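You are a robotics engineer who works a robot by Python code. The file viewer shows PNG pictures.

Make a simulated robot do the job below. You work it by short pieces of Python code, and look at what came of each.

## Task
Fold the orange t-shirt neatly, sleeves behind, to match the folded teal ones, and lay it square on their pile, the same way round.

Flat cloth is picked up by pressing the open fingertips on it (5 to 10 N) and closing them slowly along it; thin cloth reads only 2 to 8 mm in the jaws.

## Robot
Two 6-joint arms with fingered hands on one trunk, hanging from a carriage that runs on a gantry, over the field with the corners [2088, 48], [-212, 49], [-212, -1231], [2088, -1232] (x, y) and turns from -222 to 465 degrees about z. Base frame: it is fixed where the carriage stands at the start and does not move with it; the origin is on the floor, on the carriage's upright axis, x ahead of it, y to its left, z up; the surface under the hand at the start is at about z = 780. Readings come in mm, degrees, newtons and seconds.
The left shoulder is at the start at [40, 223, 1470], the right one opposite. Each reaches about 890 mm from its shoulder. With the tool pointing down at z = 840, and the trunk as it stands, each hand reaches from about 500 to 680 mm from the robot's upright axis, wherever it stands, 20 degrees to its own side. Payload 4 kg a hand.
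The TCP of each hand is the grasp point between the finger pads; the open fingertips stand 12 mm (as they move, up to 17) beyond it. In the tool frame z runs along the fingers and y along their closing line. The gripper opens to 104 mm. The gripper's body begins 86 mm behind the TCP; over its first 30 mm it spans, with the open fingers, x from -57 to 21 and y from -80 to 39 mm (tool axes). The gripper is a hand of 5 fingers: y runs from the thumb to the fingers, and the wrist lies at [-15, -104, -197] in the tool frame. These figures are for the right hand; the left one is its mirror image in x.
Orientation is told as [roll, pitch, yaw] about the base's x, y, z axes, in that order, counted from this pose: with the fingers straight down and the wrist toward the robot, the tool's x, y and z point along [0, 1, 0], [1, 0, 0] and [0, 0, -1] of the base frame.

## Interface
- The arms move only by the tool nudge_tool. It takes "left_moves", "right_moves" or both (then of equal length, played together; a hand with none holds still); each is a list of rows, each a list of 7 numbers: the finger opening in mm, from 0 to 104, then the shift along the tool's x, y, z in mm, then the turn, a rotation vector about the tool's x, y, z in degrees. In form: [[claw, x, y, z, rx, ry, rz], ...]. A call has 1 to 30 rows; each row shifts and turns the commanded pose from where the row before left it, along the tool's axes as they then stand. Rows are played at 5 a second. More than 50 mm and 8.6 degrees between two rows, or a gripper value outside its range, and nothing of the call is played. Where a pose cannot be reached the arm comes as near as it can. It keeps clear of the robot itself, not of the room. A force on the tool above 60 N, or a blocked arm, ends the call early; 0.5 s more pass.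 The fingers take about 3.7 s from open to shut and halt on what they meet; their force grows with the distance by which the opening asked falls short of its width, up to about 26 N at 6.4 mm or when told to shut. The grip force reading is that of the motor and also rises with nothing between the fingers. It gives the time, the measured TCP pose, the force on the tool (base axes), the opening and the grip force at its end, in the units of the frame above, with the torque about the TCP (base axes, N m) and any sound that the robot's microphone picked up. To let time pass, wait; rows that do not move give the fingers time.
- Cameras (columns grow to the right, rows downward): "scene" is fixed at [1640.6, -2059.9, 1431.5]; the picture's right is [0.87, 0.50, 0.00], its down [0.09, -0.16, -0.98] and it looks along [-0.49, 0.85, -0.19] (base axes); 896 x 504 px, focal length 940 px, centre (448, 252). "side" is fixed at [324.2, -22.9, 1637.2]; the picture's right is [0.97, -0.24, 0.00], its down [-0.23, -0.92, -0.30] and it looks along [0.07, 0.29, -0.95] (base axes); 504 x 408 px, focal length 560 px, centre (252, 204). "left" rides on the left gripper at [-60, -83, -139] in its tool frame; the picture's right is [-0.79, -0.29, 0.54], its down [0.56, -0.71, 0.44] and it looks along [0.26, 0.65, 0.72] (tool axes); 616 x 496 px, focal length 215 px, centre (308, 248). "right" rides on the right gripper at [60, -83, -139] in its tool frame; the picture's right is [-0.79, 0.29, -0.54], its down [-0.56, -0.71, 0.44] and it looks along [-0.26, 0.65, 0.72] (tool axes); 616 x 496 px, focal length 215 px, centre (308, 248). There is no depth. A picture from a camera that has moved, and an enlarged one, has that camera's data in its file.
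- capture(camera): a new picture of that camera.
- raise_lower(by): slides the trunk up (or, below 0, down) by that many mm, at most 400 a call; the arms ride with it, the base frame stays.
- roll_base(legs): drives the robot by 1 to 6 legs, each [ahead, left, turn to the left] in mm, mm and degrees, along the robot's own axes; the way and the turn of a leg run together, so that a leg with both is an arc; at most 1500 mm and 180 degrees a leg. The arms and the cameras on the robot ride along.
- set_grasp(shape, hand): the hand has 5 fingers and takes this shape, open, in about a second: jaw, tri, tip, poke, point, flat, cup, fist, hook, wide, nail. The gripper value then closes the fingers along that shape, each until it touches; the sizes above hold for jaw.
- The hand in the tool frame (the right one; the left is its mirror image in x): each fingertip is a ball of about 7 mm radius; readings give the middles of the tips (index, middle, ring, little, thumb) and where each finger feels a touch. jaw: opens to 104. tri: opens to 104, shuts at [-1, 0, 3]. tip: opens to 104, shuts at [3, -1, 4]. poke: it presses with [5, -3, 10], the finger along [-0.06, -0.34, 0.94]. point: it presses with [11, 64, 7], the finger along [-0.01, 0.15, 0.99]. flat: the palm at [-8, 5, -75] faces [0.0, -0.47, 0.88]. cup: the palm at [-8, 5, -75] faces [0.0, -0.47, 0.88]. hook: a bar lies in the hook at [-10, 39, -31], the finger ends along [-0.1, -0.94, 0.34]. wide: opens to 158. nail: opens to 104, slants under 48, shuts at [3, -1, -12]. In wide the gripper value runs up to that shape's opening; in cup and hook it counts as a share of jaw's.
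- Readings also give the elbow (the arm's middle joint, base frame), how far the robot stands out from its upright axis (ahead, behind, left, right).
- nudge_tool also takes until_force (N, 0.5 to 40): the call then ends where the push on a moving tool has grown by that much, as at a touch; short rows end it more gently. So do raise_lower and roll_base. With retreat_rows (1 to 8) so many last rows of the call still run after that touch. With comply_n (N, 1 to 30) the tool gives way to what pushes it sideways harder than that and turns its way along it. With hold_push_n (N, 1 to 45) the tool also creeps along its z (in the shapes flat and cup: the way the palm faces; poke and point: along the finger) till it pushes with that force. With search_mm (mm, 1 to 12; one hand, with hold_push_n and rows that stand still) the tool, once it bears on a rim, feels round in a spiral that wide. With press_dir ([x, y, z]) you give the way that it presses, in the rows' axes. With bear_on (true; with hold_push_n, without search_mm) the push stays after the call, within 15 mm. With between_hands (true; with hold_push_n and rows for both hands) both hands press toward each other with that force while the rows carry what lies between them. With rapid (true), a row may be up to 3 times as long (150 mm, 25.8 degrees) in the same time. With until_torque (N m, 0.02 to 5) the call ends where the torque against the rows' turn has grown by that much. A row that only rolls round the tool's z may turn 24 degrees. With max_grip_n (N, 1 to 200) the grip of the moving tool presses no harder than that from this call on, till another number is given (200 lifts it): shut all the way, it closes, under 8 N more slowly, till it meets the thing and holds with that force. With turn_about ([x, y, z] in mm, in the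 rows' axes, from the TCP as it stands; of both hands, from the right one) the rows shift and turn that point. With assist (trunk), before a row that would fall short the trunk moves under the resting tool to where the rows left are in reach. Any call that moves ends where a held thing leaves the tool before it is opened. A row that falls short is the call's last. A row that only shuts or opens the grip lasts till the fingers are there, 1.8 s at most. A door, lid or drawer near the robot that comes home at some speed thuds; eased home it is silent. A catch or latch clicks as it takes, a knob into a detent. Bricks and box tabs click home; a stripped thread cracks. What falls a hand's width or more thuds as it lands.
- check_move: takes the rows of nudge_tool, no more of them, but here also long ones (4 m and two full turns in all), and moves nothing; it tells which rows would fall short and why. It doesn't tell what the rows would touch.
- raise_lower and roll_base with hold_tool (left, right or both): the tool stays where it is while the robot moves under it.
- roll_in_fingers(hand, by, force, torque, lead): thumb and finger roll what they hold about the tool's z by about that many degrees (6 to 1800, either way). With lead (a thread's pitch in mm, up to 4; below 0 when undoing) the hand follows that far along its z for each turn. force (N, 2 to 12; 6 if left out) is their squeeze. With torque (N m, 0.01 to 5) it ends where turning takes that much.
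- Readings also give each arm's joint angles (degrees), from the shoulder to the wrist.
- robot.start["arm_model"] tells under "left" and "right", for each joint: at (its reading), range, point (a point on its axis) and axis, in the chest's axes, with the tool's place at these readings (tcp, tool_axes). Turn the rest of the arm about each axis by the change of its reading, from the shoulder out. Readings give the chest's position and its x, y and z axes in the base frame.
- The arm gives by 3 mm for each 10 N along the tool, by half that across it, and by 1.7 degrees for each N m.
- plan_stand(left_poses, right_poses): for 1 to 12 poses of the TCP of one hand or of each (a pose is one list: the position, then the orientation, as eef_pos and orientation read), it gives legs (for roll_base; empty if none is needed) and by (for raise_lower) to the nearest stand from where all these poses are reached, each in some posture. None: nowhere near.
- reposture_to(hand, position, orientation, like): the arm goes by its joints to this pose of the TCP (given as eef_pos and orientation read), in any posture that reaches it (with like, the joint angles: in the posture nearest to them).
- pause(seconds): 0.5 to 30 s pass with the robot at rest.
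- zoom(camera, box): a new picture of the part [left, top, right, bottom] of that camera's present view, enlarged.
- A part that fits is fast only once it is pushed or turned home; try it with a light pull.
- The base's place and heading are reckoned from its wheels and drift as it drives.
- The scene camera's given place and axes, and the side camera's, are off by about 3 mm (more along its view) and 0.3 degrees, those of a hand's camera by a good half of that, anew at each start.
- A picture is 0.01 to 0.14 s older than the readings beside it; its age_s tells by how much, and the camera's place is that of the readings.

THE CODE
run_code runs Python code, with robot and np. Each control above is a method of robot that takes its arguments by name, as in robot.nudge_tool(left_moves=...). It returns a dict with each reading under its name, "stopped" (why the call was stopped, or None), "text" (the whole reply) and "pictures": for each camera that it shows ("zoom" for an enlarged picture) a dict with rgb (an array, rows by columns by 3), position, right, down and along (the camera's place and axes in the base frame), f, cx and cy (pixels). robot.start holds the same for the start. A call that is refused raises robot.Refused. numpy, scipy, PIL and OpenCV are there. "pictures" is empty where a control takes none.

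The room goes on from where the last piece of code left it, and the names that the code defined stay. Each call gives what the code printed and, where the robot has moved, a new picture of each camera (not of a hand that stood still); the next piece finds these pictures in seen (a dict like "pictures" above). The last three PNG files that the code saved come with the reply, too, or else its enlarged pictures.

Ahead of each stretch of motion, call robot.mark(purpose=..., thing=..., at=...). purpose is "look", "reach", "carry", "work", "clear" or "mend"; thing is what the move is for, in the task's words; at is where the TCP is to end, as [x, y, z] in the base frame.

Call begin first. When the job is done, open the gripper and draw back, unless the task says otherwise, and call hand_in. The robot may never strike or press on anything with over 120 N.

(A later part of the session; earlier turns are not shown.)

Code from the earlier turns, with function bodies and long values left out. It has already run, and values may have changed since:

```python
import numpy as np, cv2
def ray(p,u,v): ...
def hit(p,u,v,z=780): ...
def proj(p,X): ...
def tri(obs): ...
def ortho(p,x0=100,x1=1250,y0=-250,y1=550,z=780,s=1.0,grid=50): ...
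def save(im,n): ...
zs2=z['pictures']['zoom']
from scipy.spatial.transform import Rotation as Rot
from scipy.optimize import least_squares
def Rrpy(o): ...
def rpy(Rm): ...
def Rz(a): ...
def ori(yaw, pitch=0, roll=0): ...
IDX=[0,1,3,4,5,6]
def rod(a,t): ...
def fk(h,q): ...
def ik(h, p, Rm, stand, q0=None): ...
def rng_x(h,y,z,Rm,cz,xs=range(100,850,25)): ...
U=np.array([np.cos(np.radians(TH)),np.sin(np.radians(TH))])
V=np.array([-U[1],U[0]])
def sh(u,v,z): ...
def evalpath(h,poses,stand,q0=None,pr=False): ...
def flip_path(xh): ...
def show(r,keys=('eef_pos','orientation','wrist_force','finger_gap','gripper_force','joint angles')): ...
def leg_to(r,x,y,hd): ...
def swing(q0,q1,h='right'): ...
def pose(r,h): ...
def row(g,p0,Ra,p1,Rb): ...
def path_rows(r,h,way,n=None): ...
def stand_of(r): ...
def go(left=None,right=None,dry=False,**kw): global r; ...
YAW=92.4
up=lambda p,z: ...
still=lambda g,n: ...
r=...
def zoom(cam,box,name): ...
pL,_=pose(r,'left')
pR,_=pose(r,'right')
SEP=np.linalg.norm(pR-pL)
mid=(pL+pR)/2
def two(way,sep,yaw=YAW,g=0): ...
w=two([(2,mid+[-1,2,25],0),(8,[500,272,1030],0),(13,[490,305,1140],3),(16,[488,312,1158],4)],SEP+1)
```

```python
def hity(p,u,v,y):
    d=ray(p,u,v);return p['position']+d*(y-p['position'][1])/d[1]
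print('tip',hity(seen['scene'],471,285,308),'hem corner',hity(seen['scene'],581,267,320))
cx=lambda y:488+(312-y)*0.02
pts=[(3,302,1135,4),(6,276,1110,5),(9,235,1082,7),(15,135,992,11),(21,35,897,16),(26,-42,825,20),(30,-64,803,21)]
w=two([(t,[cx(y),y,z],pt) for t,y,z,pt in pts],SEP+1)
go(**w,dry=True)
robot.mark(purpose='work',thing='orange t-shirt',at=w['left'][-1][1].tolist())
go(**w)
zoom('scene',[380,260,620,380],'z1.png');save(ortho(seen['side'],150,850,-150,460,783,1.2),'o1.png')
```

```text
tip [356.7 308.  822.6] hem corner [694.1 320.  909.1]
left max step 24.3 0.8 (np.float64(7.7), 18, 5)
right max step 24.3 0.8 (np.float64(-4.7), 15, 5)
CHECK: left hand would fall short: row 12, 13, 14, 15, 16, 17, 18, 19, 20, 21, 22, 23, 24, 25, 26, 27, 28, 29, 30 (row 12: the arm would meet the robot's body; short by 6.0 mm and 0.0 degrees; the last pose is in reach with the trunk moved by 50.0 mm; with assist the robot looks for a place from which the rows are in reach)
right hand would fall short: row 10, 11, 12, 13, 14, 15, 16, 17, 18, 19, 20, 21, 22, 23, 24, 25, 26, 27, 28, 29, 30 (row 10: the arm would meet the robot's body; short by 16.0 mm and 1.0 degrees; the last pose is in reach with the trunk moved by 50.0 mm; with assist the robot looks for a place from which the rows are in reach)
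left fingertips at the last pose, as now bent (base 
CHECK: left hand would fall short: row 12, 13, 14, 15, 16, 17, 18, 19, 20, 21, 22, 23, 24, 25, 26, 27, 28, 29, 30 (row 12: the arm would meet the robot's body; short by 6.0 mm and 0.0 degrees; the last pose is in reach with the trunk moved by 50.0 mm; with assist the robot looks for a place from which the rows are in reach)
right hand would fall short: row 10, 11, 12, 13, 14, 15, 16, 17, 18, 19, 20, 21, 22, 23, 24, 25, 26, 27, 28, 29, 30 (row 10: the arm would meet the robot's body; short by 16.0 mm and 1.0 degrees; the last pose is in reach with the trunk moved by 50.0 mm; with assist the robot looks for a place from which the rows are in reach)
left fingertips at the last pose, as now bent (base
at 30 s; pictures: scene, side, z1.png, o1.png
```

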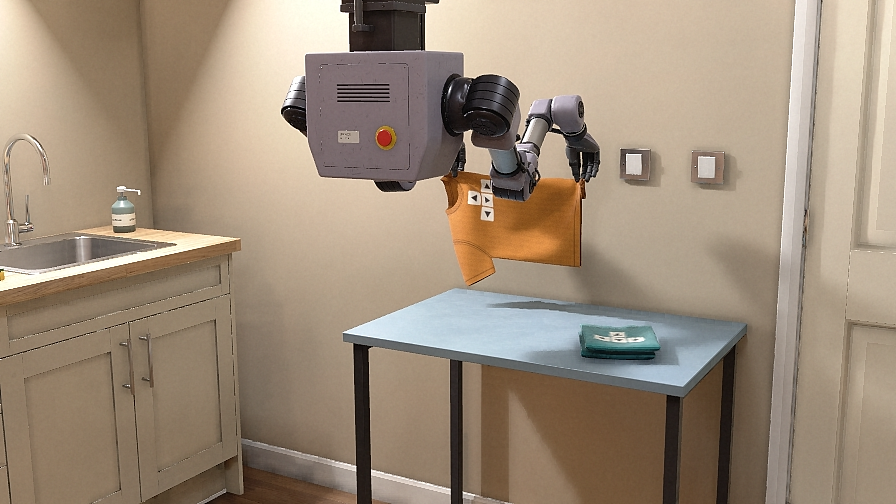

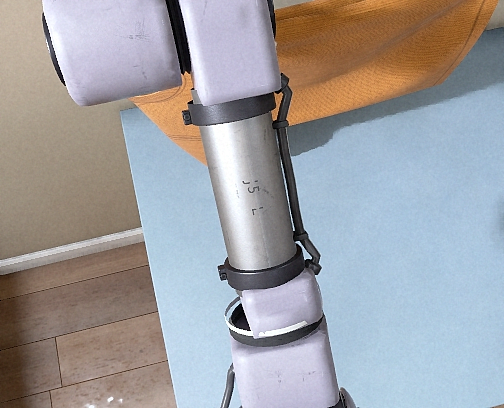

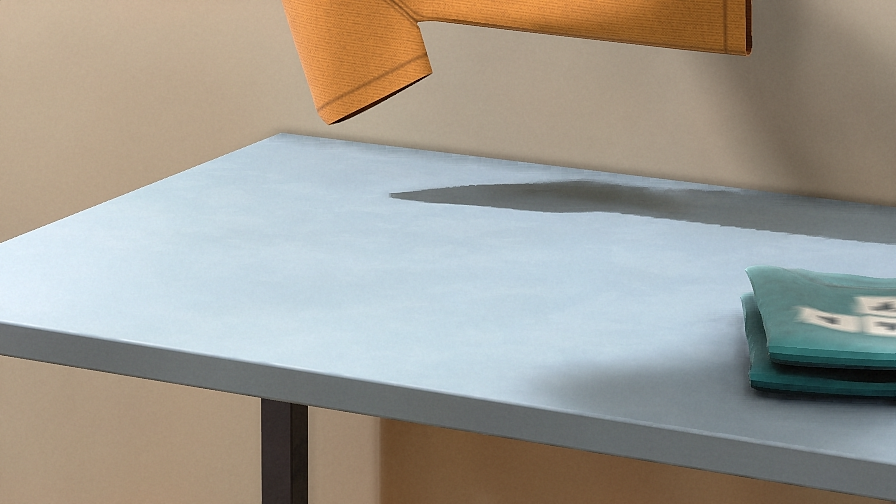

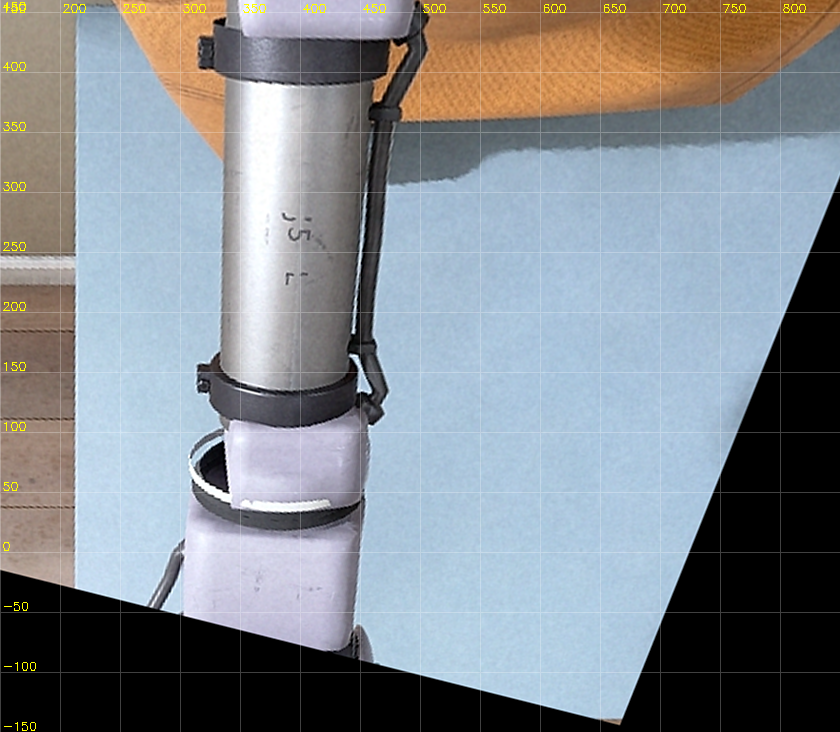

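```python
for h in ('left','right'):
    rows,poses=path_rows(r,h,w[h]);q=np.array(r[h+'_joint angles'])[IDX]
    for i,(p,Rm) in enumerate(poses[:14]):
        q,e,mg,pts_=ik(h,p,Rm,stand_of(r),q)
        if i>6:print(h,i+1,q)
def two(way,sep,yaw=YAW,g=0):
    Lw=[];Rw=[]
    for w in way:
        t,c,pt,toe,ro=w[:5];gg=w[5] if len(w)>5 else g
        d=Rz(yaw)@np.array([0,1.,0])*sep/2
        Lw.append((t,np.array(c,float)+d,ori(yaw-toe,pt,-ro),gg));Rw.append((t,np.array(c,float)-d,ori(yaw+toe,pt,ro),gg))
    return dict(left=Lw,right=Rw)
print('wrist R with roll',ori(0,0,10)@np.array([-15,-104,-197]))
cx=lambda y:537-(y+405.6)*np.tan(np.radians(3.2))
for toe,ro in ((0,0),(12,0),(12,4),(20,0),(15,6)):
    w=two([(t,[cx(y)-(4 if t==3 else 0),y,z],pt,toe*min(1,t/9),ro*min(1,t/9)) for t,y,z,pt in pts],SEP+1,93.0)
    print(toe,ro);go(**w,dry=True)
```

```text
left 8 [ 36.5 -11.   89.  -10.4 -82.2  -0.5]
left 9 [ 33.1 -11.5  92.8 -10.8 -81.8  -1.2]
left 10 [ 29.5 -12.   96.2 -11.2 -80.9  -2. ]
left 11 [ 25.6 -12.6  99.5 -11.5 -79.6  -2.8]
left 12 [ 21.5 -13.1 102.5 -11.6 -77.8  -3.6]
left 13 [ 17.4 -13.7 105.2 -11.7 -75.6  -4.4]
left 14 [ 13.2 -14.2 107.6 -11.6 -73.   -5.1]
right 8 [ 35.8 -14.9  89.1 -15.5 -81.6   0.9]
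right 9 [ 32.4 -15.8  92.7 -16.3 -81.   -0.1]
right 10 [ 28.8 -16.8  96.  -17.  -79.9  -1.1]
right 11 [ 24.9 -17.8  99.2 -17.6 -78.2  -2.2]
right 12 [ 20.7 -18.9 102.1 -18.1 -76.1  -3.3]
right 13 [ 16.5 -19.9 104.6 -18.5 -73.7  -4.4]
right 14 [ 12.3 -20.9 106.9 -18.6 -70.8  -5.5]
wrist R with roll [-104.   -49.   191.4]
0 0
left max step 24.3 0.8 (np.float64(3.1), 17, 5)
right max step 24.3 0.8 (np.float64(2.9), 16, 5)
CHECK: left hand would fall short: row 11, 12, 13, 14, 15, 16, 17, 18, 19, 20, 21, 22, 23, 24, 25, 26, 27, 28, 29, 30 (row 11: the arm would meet the robot's body; short by 11.0 mm and 0.0 degrees; the last pose is in reach with the trunk moved by 50.0 mm; with assist the robot looks for a place from which the rows are in reach)
right hand would fall short: row 11, 12, 13, 14, 15, 16, 17, 18, 19, 20, 21, 22, 23, 24, 25, 26, 27, 28, 29, 30 (row 11: the arm would meet the robot's body; short by 18.0 mm and 1.0 degrees; the last pose is in reach with the trunk moved by 50.0 mm; with assist the robot looks for a place from which the rows are in reach)
left fingertips at the last pose, as now bent (base
12 0
left max step 24.3 1.5 (np.float64(10.3), 26, 5)
right max step 24.3 1.5 (np.float64(10.1), 25, 5)
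CHECK: left hand would fall short: row 14, 15, 16, 17, 18, 19, 20, 21, 22, 23, 24, 25, 26, 27, 28, 29, 30 (row 14: the arm would meet the robot's body; short by 16.0 mm and 0.0 degrees; another posture of the arm reaches the last pose; with assist the robot looks for a place from which the rows are in reach)
right hand would fall short: row 13, 14, 15, 16, 17, 18, 19, 20, 21, 22, 23, 24, 25, 26, 27, 28, 29, 30 (row 13: the arm would meet the robot's body; short by 10.0 mm and 0.0 degrees; another posture of the arm reaches the last pose; with assist the robot looks for a place from which the rows are in reach)
left fingertips at the last pose, as now bent (base frame): [[341.0, -62.0, 804.0], [324.
12 4
left max step 24.3 1.6 (np.float64(13.7), 28, 4)
right max step 24.3 1.6 (np.float64(12.0), 27, 5)
CHECK: every row is in reach
left fingertips at the last pose, as now bent (base frame): [[342.0, -62.0, 804.0], [325.0, -60.0, 802.0], [308.0, -63.0, 802.0], [288.0, -62.0, 814.0], [332.0, -75.0, 801.0]]
right fingertips at the last pose, as now bent (base frame): [[694.0, -45.0, 803.0], [709.0, -40.0, 802.0], [727.0, -42.0, 803.0], [746.0, -39.0, 814.0], [703.0, -55.0, 804.0]]
20 0
left max step 24.3 2.3 (np.float64(14.2), 31, 4)
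right max step 24.3 2.4 (np.float64(12.0), 31, 4)
CHECK: every row is in reach
left fingertips at the last pose, as now bent (base frame): [[343.0, -63.0, 804.0], [327.0, -59.0, 803.0], [309.0, -61.0, 804.0], [290.0, -58.0, 817.0], [332.0, -76.0, 801.0]]
right fingertips at the last pose, as now bent (base frame): [[693.0, -46.0, 803.0], [708.0, -39.0, 803.0], [725.0, -40.0, 805.0], [744.0, -35.0, 817.0], [703.0, -54.0, 804.0]]
15 6
left max step 24.3 2.0 (np.float64(14.3), 31, 4)
right max step 24.3 2.0 (np.float64(12.1), 30, 4)
CHECK: every row is in reach
left fingertips at the last pose, as now bent (base frame): [[342.0, -62.0, 804.0], [326.0, -59.0, 802.0], [309.0, -62.0, 801.0], [288.0, -59.0, 812.0], [332.0, -75.0, 801.0]]
right fingertips at the last pose, as now bent (base frame): [[693.0, -45.0, 804.0], [708.0, -40.0, 802.0], [726.0, -41.0, 802.0], [745.0, -37.0, 812.0], [703.0, -55.0, 804.0]]
at 30 s; pictures: scene, side
```

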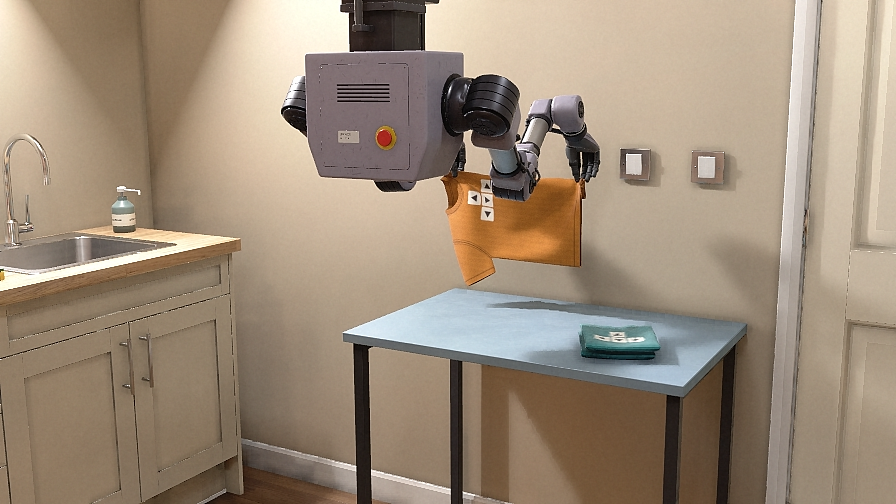

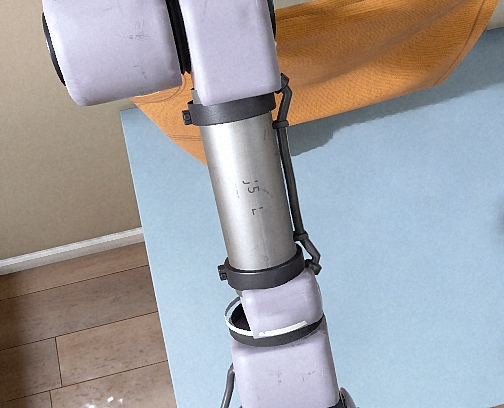

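```python
toe,ro=13,4
w=two([(t,[cx(y)-(4 if t==3 else 0),y,z],pt,toe*min(1,t/9),ro*min(1,t/9)) for t,y,z,pt in pts],SEP+1,93.0)
robot.mark(purpose='work',thing='orange t-shirt',at=w['left'][-1][1].tolist())
go(**w)
zoom('scene',[380,260,620,380],'z1.png');save(ortho(robot.capture(camera='side')['pictures']['side'],150,850,-150,460,783,1.2),'o1.png')
```

```text
t 36.4 stopped None base [536.1, -403.1, 93.2] chest [537.0, -405.4, 1375.0]
  left eef_pos=[333.  -72.9 802.7] orientation=[ -4.  -20.9  80.1] wrist_force=[-0.2  0.  -0.4] finger_gap=5.0 gripper_force=26.1 joint angles=[-30.2  -5.    0.  110.9  30.1 -28.4 -36.7]
  right eef_pos=[703.5 -54.3 802.6] orientation=[  3.9 -20.9 106. ] wrist_force=[ 0.3 -0.2  0.1] finger_gap=4.2 gripper_force=26.2 joint angles=[-30.3  -5.2   0.  110.9  30.2 -28.3 -37.2]
at 37 s; pictures: scene, right, left, side, z1.png, o1.png
```

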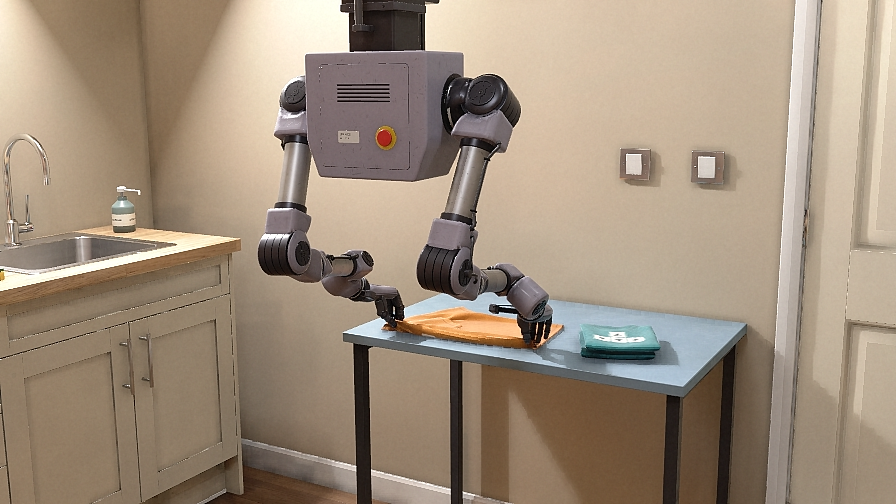

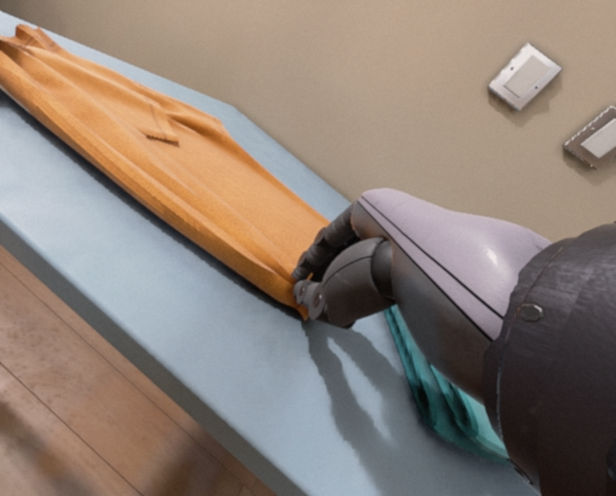

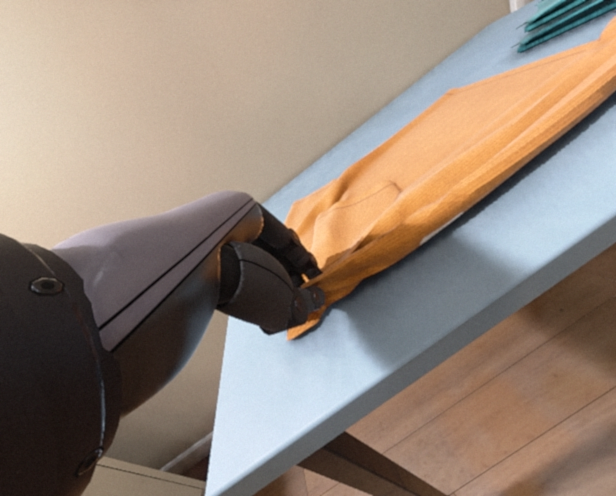

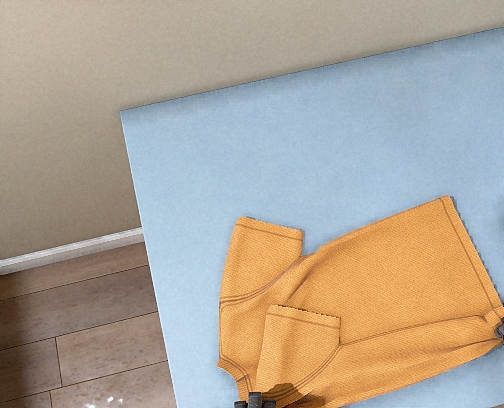

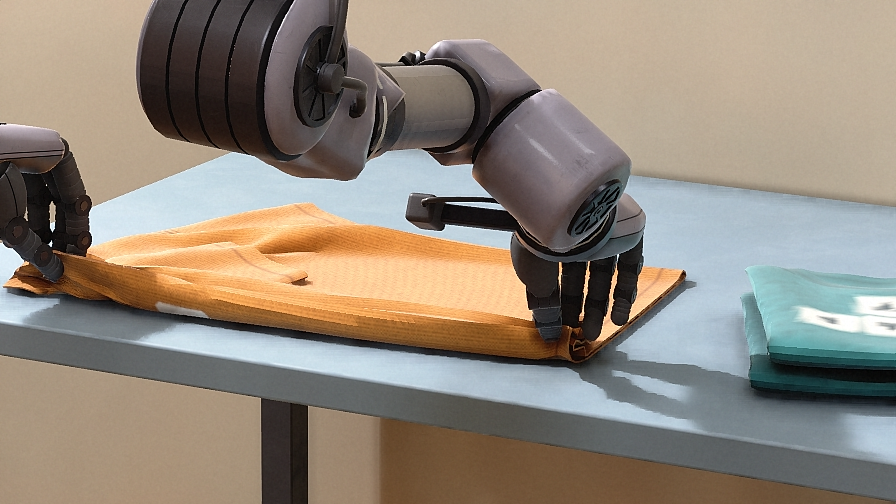

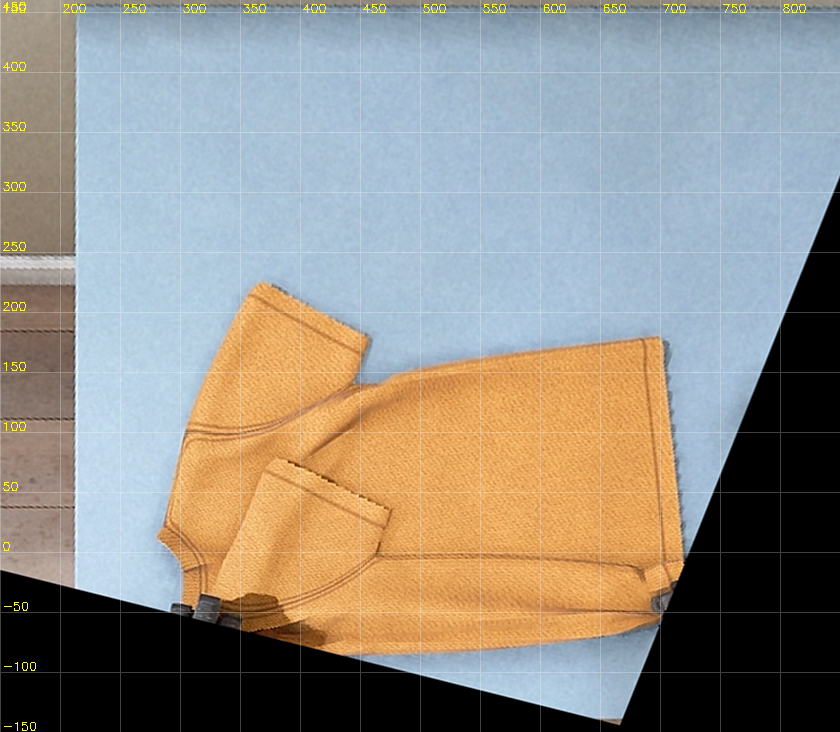

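```python
pL,_=pose(r,'left');pR,_=pose(r,'right');mid=(pL+pR)/2
b=-Rz(93)[:,0]
w=two([(2,mid+b*6+[0,0,0],21,13,4,14),(7,mid+b*22+[0,0,4],21,13,4,44),(10,mid+b*30+[0,0,22],18,13,4,54),(14,mid+b*10+[0,0,75],10,15,4,54)],SEP+1,93.0)
robot.mark(purpose='clear',thing='orange t-shirt',at=w['left'][-1][1].tolist())
go(**w)
def cap(c): return robot.capture(camera=c)['pictures'][c]
zoom('scene',[380,260,620,380],'z1.png');save(ortho(cap('side'),200,800,-150,300,783,1.6),'o1.png')
a=ortho(cap('left'),200,800,-150,300,783,1.0);b_=ortho(cap('right'),200,800,-150,300,783,1.0);save(np.hstack([a,b_]),'o2.png')
```

```text
CHECK: right hand would fall short: row 14 (row 14: the arm would meet the robot's body; short by 6.0 mm and 1.0 degrees; another posture of the arm reaches the last pose; with assist the robot looks for a place from which the rows are in reach)
left fingertips at the last pose, as now bent (base frame): [[343.0, -73.0, 877.0], [326.0, -70.0, 876.0], [309.0, -73.0, 876.0], [290.0, -68.0, 888.0], [334.0, -86.0, 877.0]]
right fingertips at the last pose, as now bent (base frame): [[694.0, -55.0, 876.0], [709.0, -50.0, 875.0], [726.0, -51.0, 877.0], [745.0, -46.0, 888.0], [704.0, -64.0, 879.0]]
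at 37 s; pictures: scene, side, z1.png, o1.png, o2.png
```

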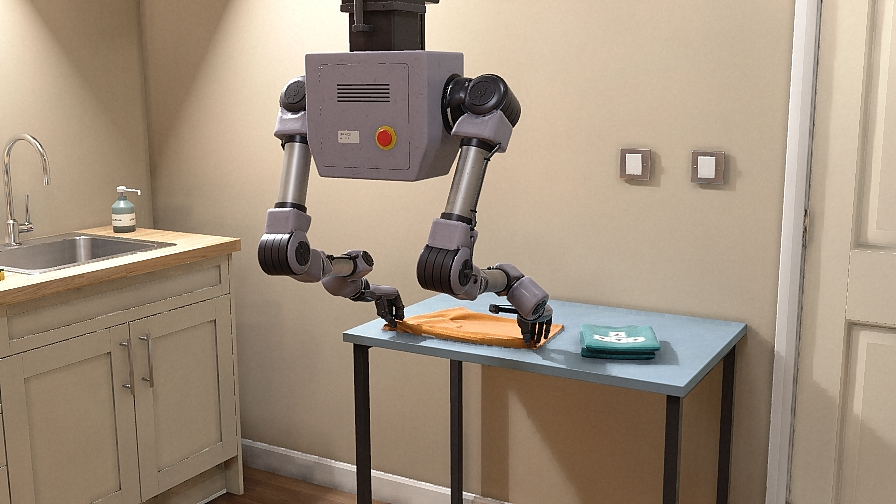

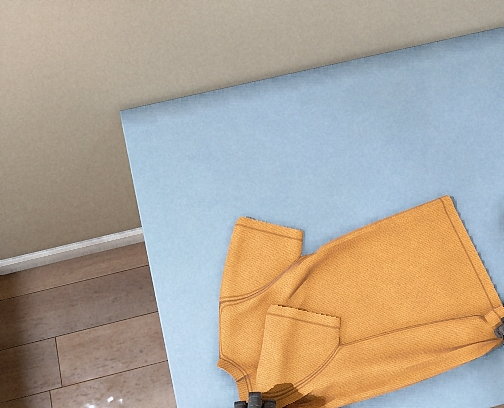

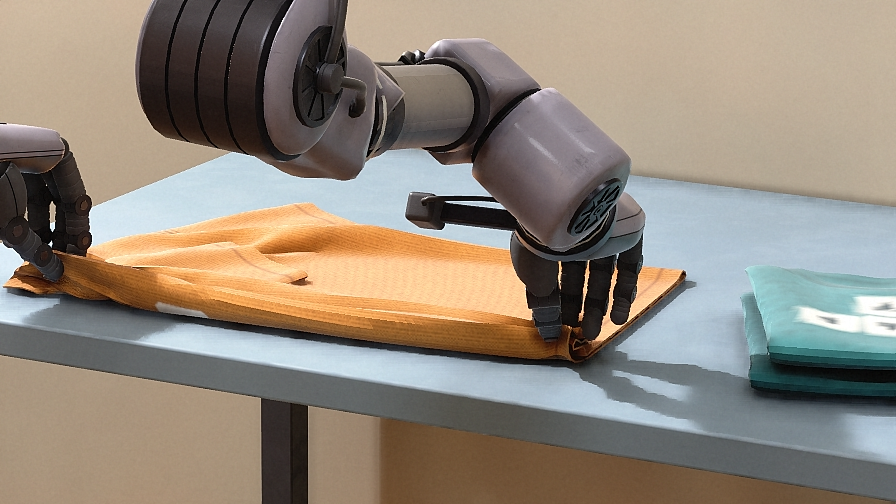

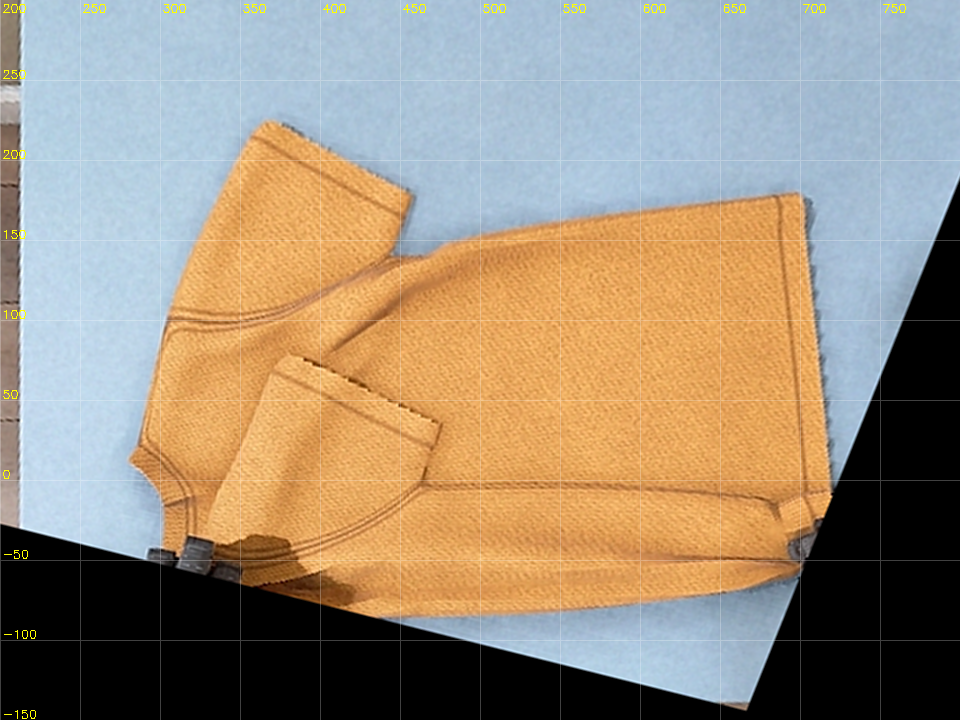

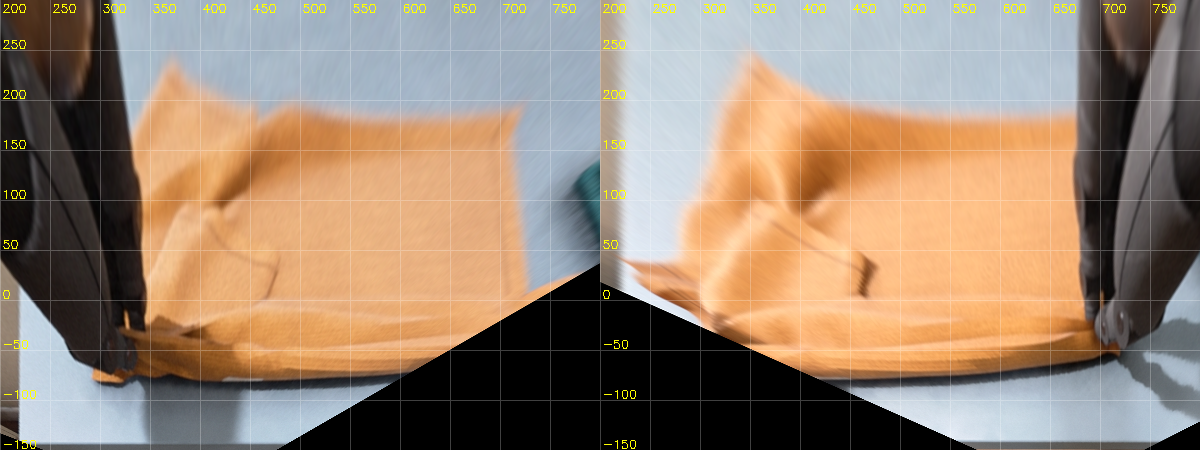

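```python
w=two([(2,mid+b*3+[0,0,-1],21,13,4,14),(7,mid+b*14+[0,0,2],21,13,4,44),(10,mid+b*20+[0,0,24],20,15,5,54),(15,mid+b*0+[0,0,95],14,20,7,54)],SEP+1,93.0)
robot.mark(purpose='clear',thing='orange t-shirt',at=w['left'][-1][1].tolist())
go(**w)
def look(x0=200,x1=800,y0=-150,y1=300,z=783):
    save(ortho(cap('side'),x0,x1,y0,y1,z,1.6),'o1.png')
    a=ortho(cap('left'),x0,x1,y0,y1,z,1.0);b_=ortho(cap('right'),x0,x1,y0,y1,z,1.0);save(np.hstack([a,b_]),'o2.png')
zoom('scene',[380,260,620,380],'z1.png');look()
```

```text
t 40.4 stopped None base [536.1, -403.1, 93.2] chest [537.0, -405.5, 1375.0]
  left eef_pos=[332.2 -73.5 898.2] orientation=[ -7.  -14.1  72.9] wrist_force=[-0.2 -0.1 -0.2] finger_gap=52.5 gripper_force=0.0 joint angles=[-28.4  -1.5   0.  129.6  25.2 -56.2 -25.2]
  right eef_pos=[703.3 -54.6 898.2] orientation=[  6.8 -14.2 112.8] wrist_force=[ 0.5 -0.3  0.1] finger_gap=53.0 gripper_force=0.0 joint angles=[-28.6  -2.8   0.  129.7  24.3 -56.1 -25.9]
at 40 s; pictures: scene, right, left, side, z1.png, o1.png, o2.png
```

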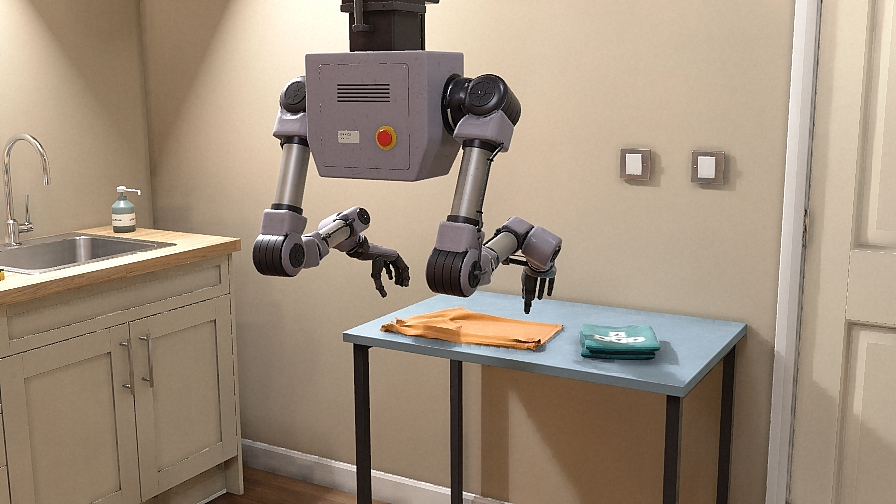

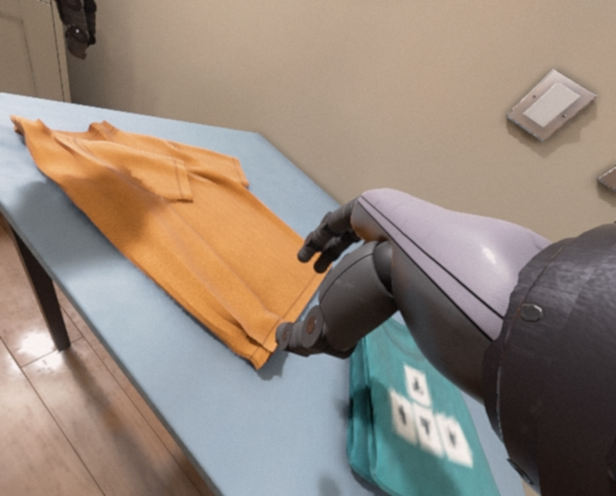

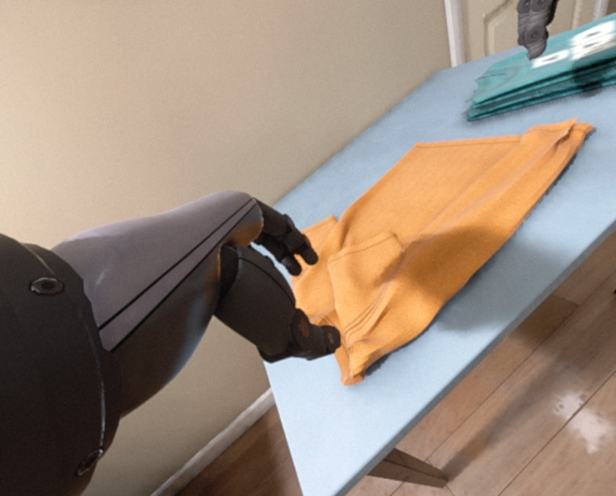

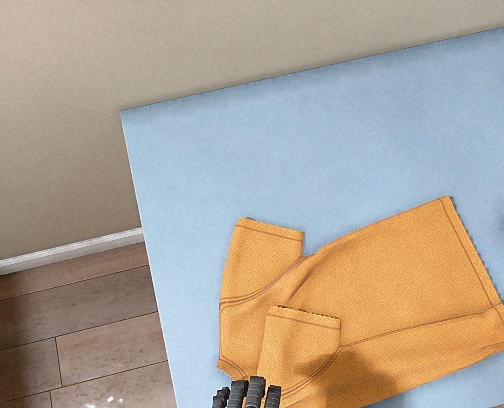

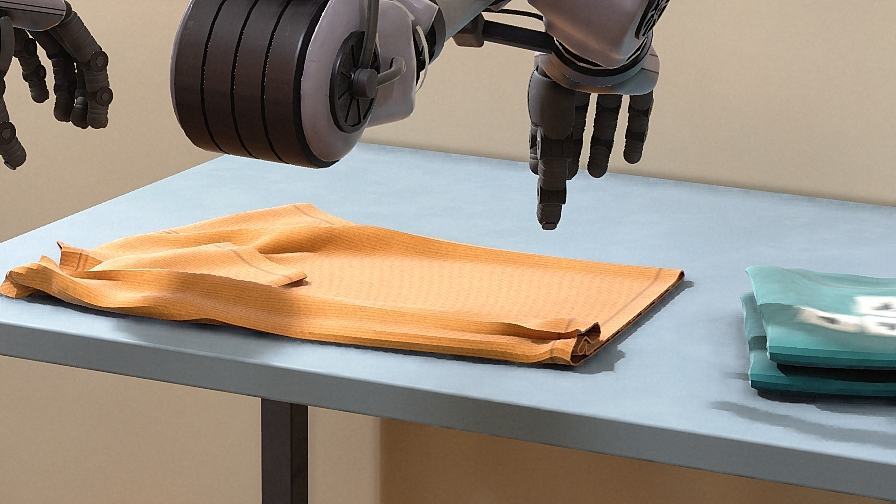

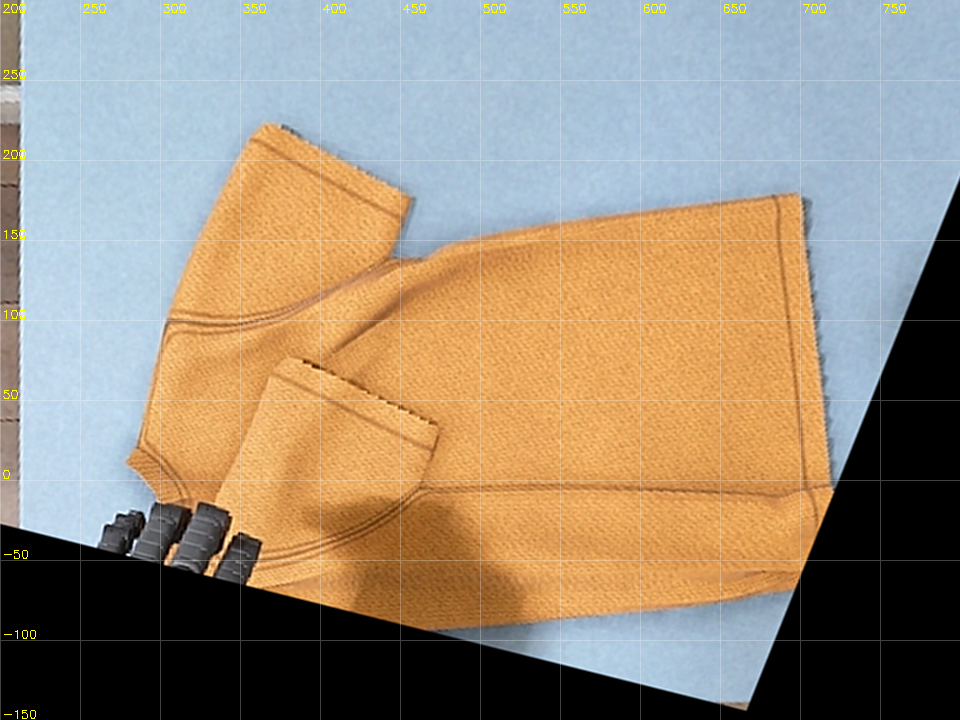

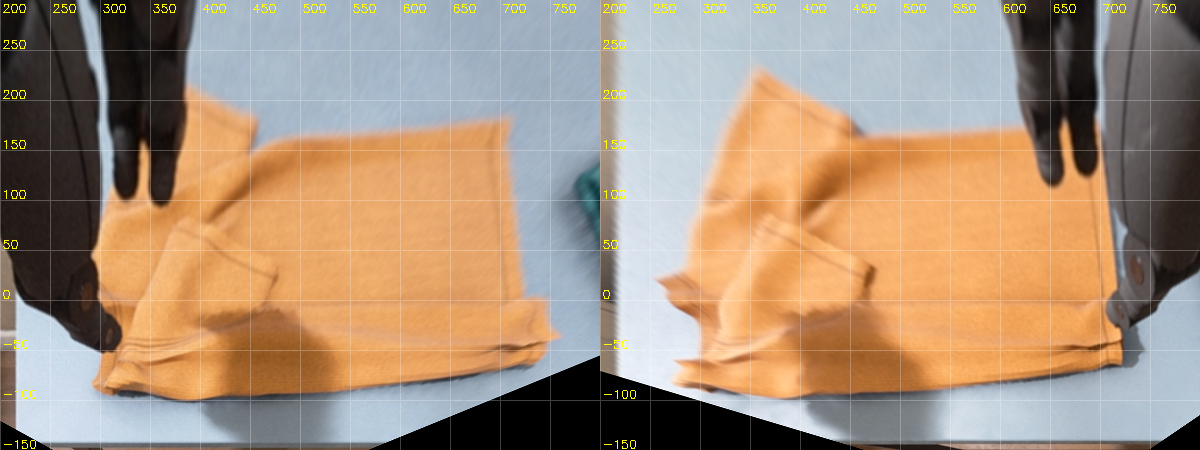

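```python
zA=zoom('scene',[375,295,465,345],'z1.png');zB=zoom('left',[280,200,460,400],'z2.png');zC=zoom('right',[0,90,200,250],'z3.png')
```

```text
at 40 s; pictures: z1.png, z2.png, z3.png
```

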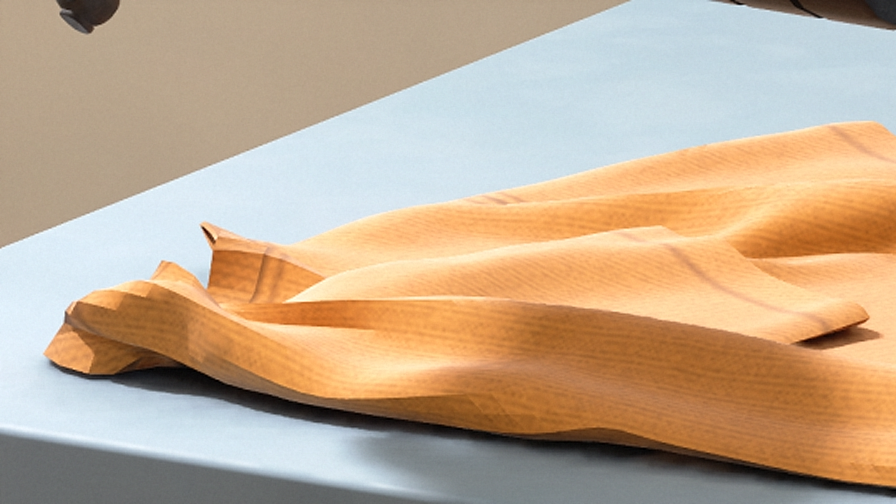

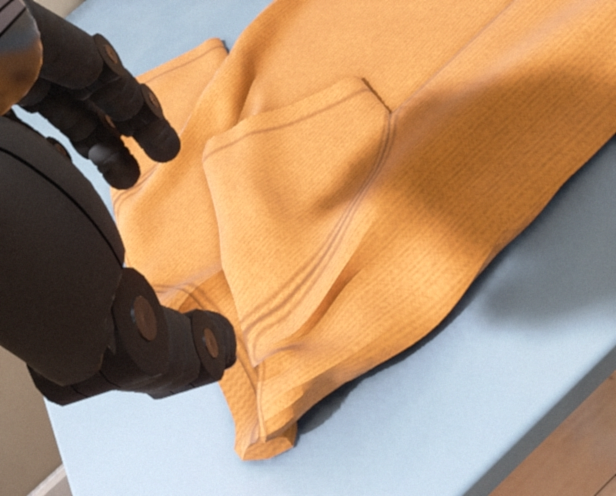

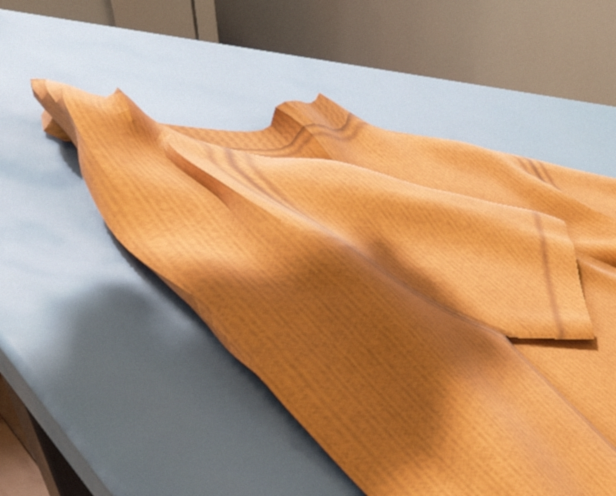

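```python
zD=zoom('scene',[495,315,575,360],'z1.png');zE=zoom('right',[190,270,320,380],'z2.png');zF=zoom('left',[480,100,610,200],'z3.png')
```

```text
at 40 s; pictures: z1.png, z2.png, z3.png
```

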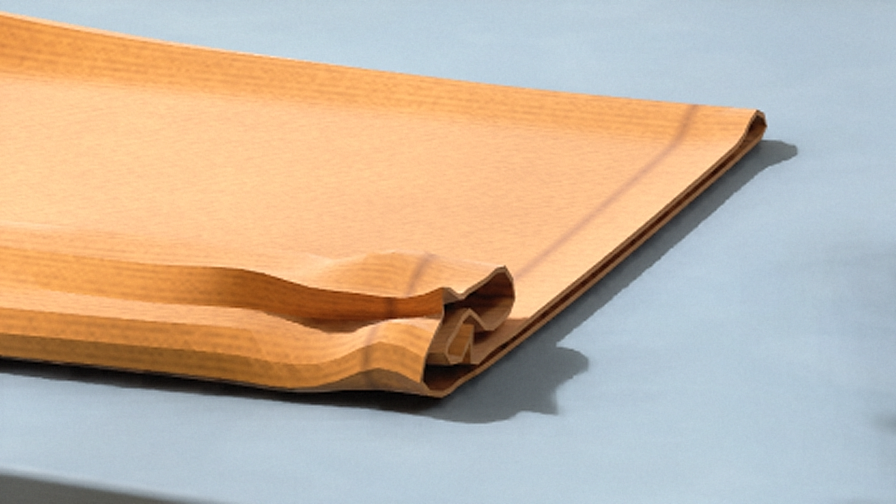

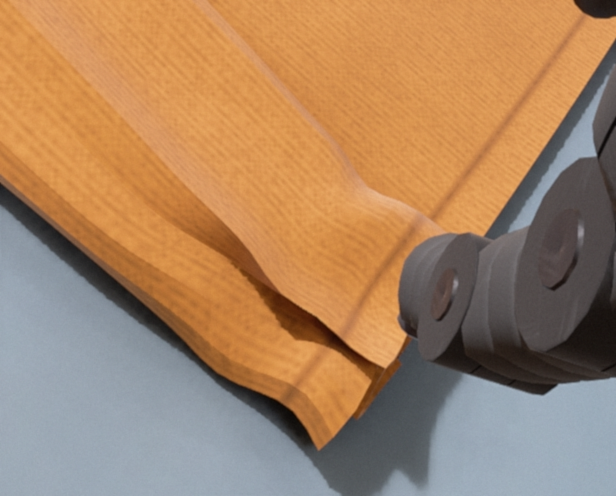

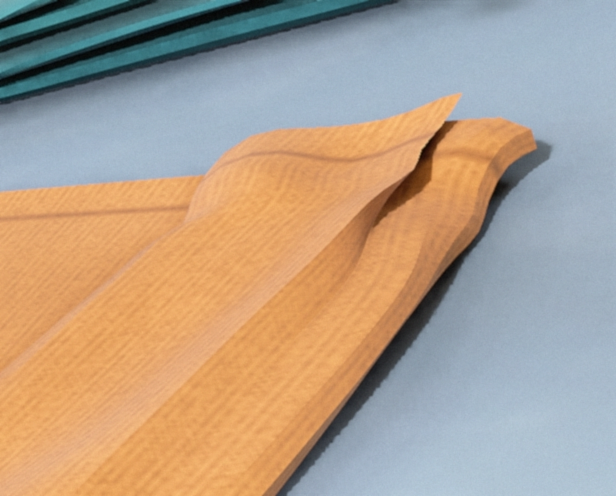

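```python
zG=zoom('side',[205,260,385,408],'z1.png')
zH=zoom('side',[420,260,504,360],'z2.png')
cL,cR,cD,cS=cap('left'),cap('right'),cap('side'),cap('scene')
F={'sleeve top corner':[(zB,204,150),(zC,566,222),(zA,668,228)],
   'sleeve low corner':[(zB,363,77),(zC,596,340),(zA,868,317),(cD,341,317)],
   'flap armpit':[(zB,392,115),(zC,510,339),(cD,341,344)],
   'far collar tip':[(zC,320,93),(zA,203,223),(cD,217,367)],
   'near collar tip':[(zB,240,460),(zC,43,130),(zA,44,355)],
   'shoulder pleat top':[(zC,119,89),(zA,165,262),(zB,262,360)],
   'near neck':[(zC,33,81),(zA,70,305)],
   'hem fold corner':[(zD,441,396),(zE,320,450),(zF,534,150)],
   'hem pleat':[(zD,445,289),(zE,385,368),(zF,461,94)],
   'hem far corner':[(zD,762,112),(cL,418,143),(cD,449,196)],
   'far sleeve low':[(zB,222,40),(cR,249,186),(cD,303,231)],
   'far sleeve top':[(cR,238,158),(cD,241,217)],
  }
for k,o in F.items():
    X,e=tri(o);print(k,X.round(1),e)
```

```text
sleeve top corner [380.9  83.2 782. ] [array([-0.1, -4.5]), array([ 6.3, 13. ]), array([-27.9, -12.6])]
sleeve low corner [477.4  34.1 782.4] [array([-5. ,  1.8]), array([ 4. , 11.5]), array([ -6.9, -16.2]), array([0.7, 1.2])]
flap armpit [464.4  -3.5 784.8] [array([-3.5, -2.5]), array([0.6, 3.4]), array([-0.2,  1.3])]
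far collar tip [280.9  10.7 789.3] [array([ 5.8, 14.6]), array([-14.4, -21.3]), array([ 0.5, -0.1])]
near collar tip [292.1 -84.2 772. ] [array([10.6,  3. ]), array([19.1,  1.4]), array([-16.2,  -5.5])]
shoulder pleat top [324.6 -72.6 803.5] [array([ 9.5, 18.4]), array([-11. , -22.6]), array([0.9, 1.3])]
near neck [306.8 -90.7 793.3] [array([ 8.5, 18.5]), array([-10.8, -21.3])]
hem fold corner [728.  -63.  779.4] [array([-19. , -16.6]), array([17.3, 24.7]), array([-17.9,  18. ])]
hem pleat [724.  -49.3 799. ] [array([-11.8, -15.6]), array([11.3, 18.4]), array([-13. ,  15.9])]
hem far corner [704.  178.3 780.8] [array([-1.3, -7.8]), array([-0.1,  1.5]), array([ 1.3, -0.4])]
far sleeve low [457.5 176.3 782.3] [array([-4.2, -1.2]), array([0.5, 1.2]), array([0.3, 1.6])]
far sleeve top [367.1 221.6 790.9] [array([0.5, 0.1]), array([-0.3,  0.6])]
at 40 s; pictures: z1.png, z2.png
```

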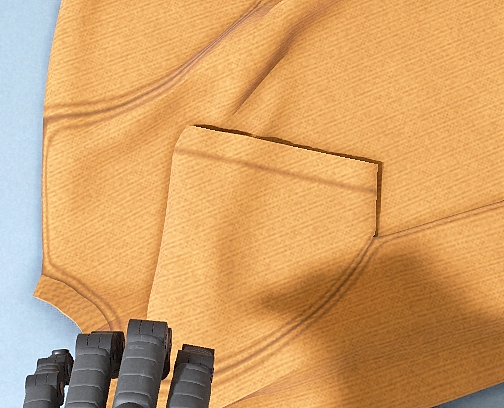

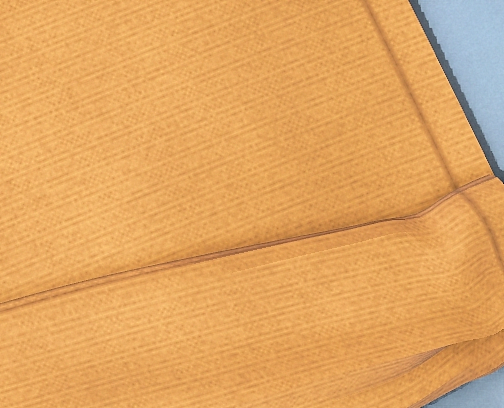

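```python
obs=[(zs2,661,361,(734,-6,781)),(zs2,851,231,(717,326,781)),(zs2,518,175,(469,354,782)),(zs2,239,323,(485,-52,782)),(zs2,65,231,(275,87,783)),(zs2,146,195,(271,196,783)),
     (zs2,262,114,(213,455,780)),(zs2,48,326,(396,-112,782)),(zs2,269,231,(392,147,783)),(zs2,327,237,(436,149,783))]
def adj(p,rv):
    Q=Rot.from_rotvec(rv,degrees=True).as_matrix();p=dict(p)
    for k in('right','down','along'):p[k]=Q@p[k]
    return p
def res(rv): return np.r_[np.concatenate([proj(adj(p,rv),X)-[u,v] for p,u,v,X in obs]),rv*3]
s=least_squares(res,np.zeros(3));SRV=s.x;print(SRV.round(3).tolist(),s.fun.round(1))
fx=lambda p: adj(p,SRV) if p['position'][1]<-2000 else p
for k,o in F.items():
    X,e=tri([(fx(p),u,v) for p,u,v in o]);print(k,X.round(1),e)
def hit2(p,u,v,ax,val):
    p=fx(p);d=ray(p,u,v);return p['position']+d*(val-p['position'][ax])/d[ax]
print('sleeve top corner',tri([(fx(zA),668,228),(zG,190,126)]))
print('sleeve low corner',tri([(fx(zA),868,317),(zG,378,164)]))
print('hem flap corner',tri([(fx(zD),513,290),(zH,492,176)]))
```

```text
[-0.051, 0.514, -0.018] [ 1.7  2.6  1.3 -0.4  0.9  1.7 -0.9  1.8 -4.6 -2.2 -2.6 -3.1 -1.8 -3.1  5.9  3.8 -2.3 -1.4  2.1  0.1 -0.2  1.5 -0.1]
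sleeve top corner [380.7  79.3 787.7] [array([-1.2, -7.1]), array([1.7, 4.6]), array([-18.8,   5.8])]
sleeve low corner [476.1  32.4 787.1] [array([-6.7, -1.3]), array([1.2, 3.3]), array([3.1, 1.1]), array([0.6, 2.2])]
flap armpit [464.4  -3.5 784.8] [array([-3.5, -2.5]), array([0.6, 3.4]), array([-0.2,  1.3])]
far collar tip [280.2   9.8 795.2] [array([2.6, 2.6]), array([-2. , -2.8]), array([-0.1,  0.5])]
near collar tip [292.6 -86.4 778.4] [array([8.3, 2.7]), array([  7.2, -13.5]), array([-2.3, 13.4])]
shoulder pleat top [324.5 -74.8 809.4] [array([-1.7,  3. ]), array([ 0.6, -3.1]), array([-1.7, -0.2])]
near neck [304.7 -91.  798.7] [array([0.6, 1.6]), array([-1.3, -1.7])]
hem fold corner [724.9 -64.9 784.1] [array([-13.2,  -6. ]), array([10.5, 14.1]), array([-10.8,   7.6])]
hem pleat [721.  -51.4 803.6] [array([-6.6, -4. ]), array([5.2, 7.7]), array([-5.9,  4.7])]
hem far corner [700.4 175.8 785.9] [array([1. , 0.7]), array([-0.8,  0.3]), array([0.8, 0.6])]
far sleeve low [457.5 176.3 782.3] [array([-4.2, -1.2]), array([0.5, 1.2]), array([0.3, 1.6])]
far sleeve top [367.1 221.6 790.9] [array([0.5, 0.1]), array([-0.3,  0.6])]
sleeve top corner (array([383.5,  78.3, 789.4]), [array([-11.8,   1.8]), array([ 4. , -4.3])])
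sleeve low corner (array([474.8,  32.5, 787.2]), [array([-1. ,  0.4]), array([ 0.2, -0.3])])
hem flap corner (array([715.9,  -2.8, 789.2]), [array([-3.6,  1.6]), array([ 1.5, -1.6])])
at 40 s; pictures: none, as the robot has not moved
```

```python
for n,(u,v),z in [('valley a',(262,358),800),('valley b',(300,335),797),('valley c',(345,265),797),('sil a',(297,415),792),('sil b',(340,385),790),('sil c',(400,355),786),('seam end',(250,340),798),('seam',(320,285),802)]:
    print(n,hit(zB,u,v,z))
print('valley start',tri([(zB,258,362),(zC,167,148)]));print('valley end',tri([(zB,345,265),(zC,230,200)]))
print('seam end',tri([(zB,243,325),(zC,215,148)]))
a=ortho(zB,260,460,-140,20,801,3,20);b_=ortho(zC,260,460,-140,20,801,3,20);save(np.hstack([a,b_]),'o1.png')
# the scene view as an upright plane through y=-82
def upright(p,y,x0,x1,z0,z1,s):
    X,Z=np.meshgrid(np.arange(x0,x1,1/s),np.arange(z1,z0,-1/s));uv=proj(fx(p),np.stack([X,np.full_like(X,y),Z],-1)).astype(np.float32)
    im=cv2.remap(np.ascontiguousarray(p['rgb']),uv[...,0],uv[...,1],cv2.INTER_CUBIC)
    for gx in range(x0,x1,20): cv2.line(im,(int((gx-x0)*s),0),(int((gx-x0)*s),im.shape[0]),(255,255,255),1);cv2.putText(im,str(gx),(int((gx-x0)*s)+2,12),0,.4,(0,0,0),1)
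    for gz in range(z0,z1,10): cv2.line(im,(0,int((z1-gz)*s)),(im.shape[1],int((z1-gz)*s)),(255,255,255),1);cv2.putText(im,str(gz),(2,int((z1-gz)*s)-2),0,.4,(0,0,0),1)
    return im
save(upright(zA,-82,280,460,770,830,5),'o2.png')
```

```text
valley a [325.  -69.2 800. ]
valley b [343.7 -71.3 797. ]
valley c [379.6 -61.5 797. ]
sil a [321.7 -92.  792. ]
sil b [342.6 -93.9 790. ]
sil c [368.6 -99.3 786. ]
seam end [325.5 -58.  798. ]
seam [364.6 -63.6 802. ]
valley start (array([321.6, -62.1, 785.8]), [array([1.5, 1.6]), array([ 2.3, -1. ])])
valley end (array([379.1, -64.1, 799.7]), [array([1.5, 1.4]), array([ 2.1, -1. ])])
seam end (array([326.9, -47.9, 791.2]), [array([3.1, 3.4]), array([ 4.7, -2.2])])
at 40 s; pictures: o1.png, o2.png
```

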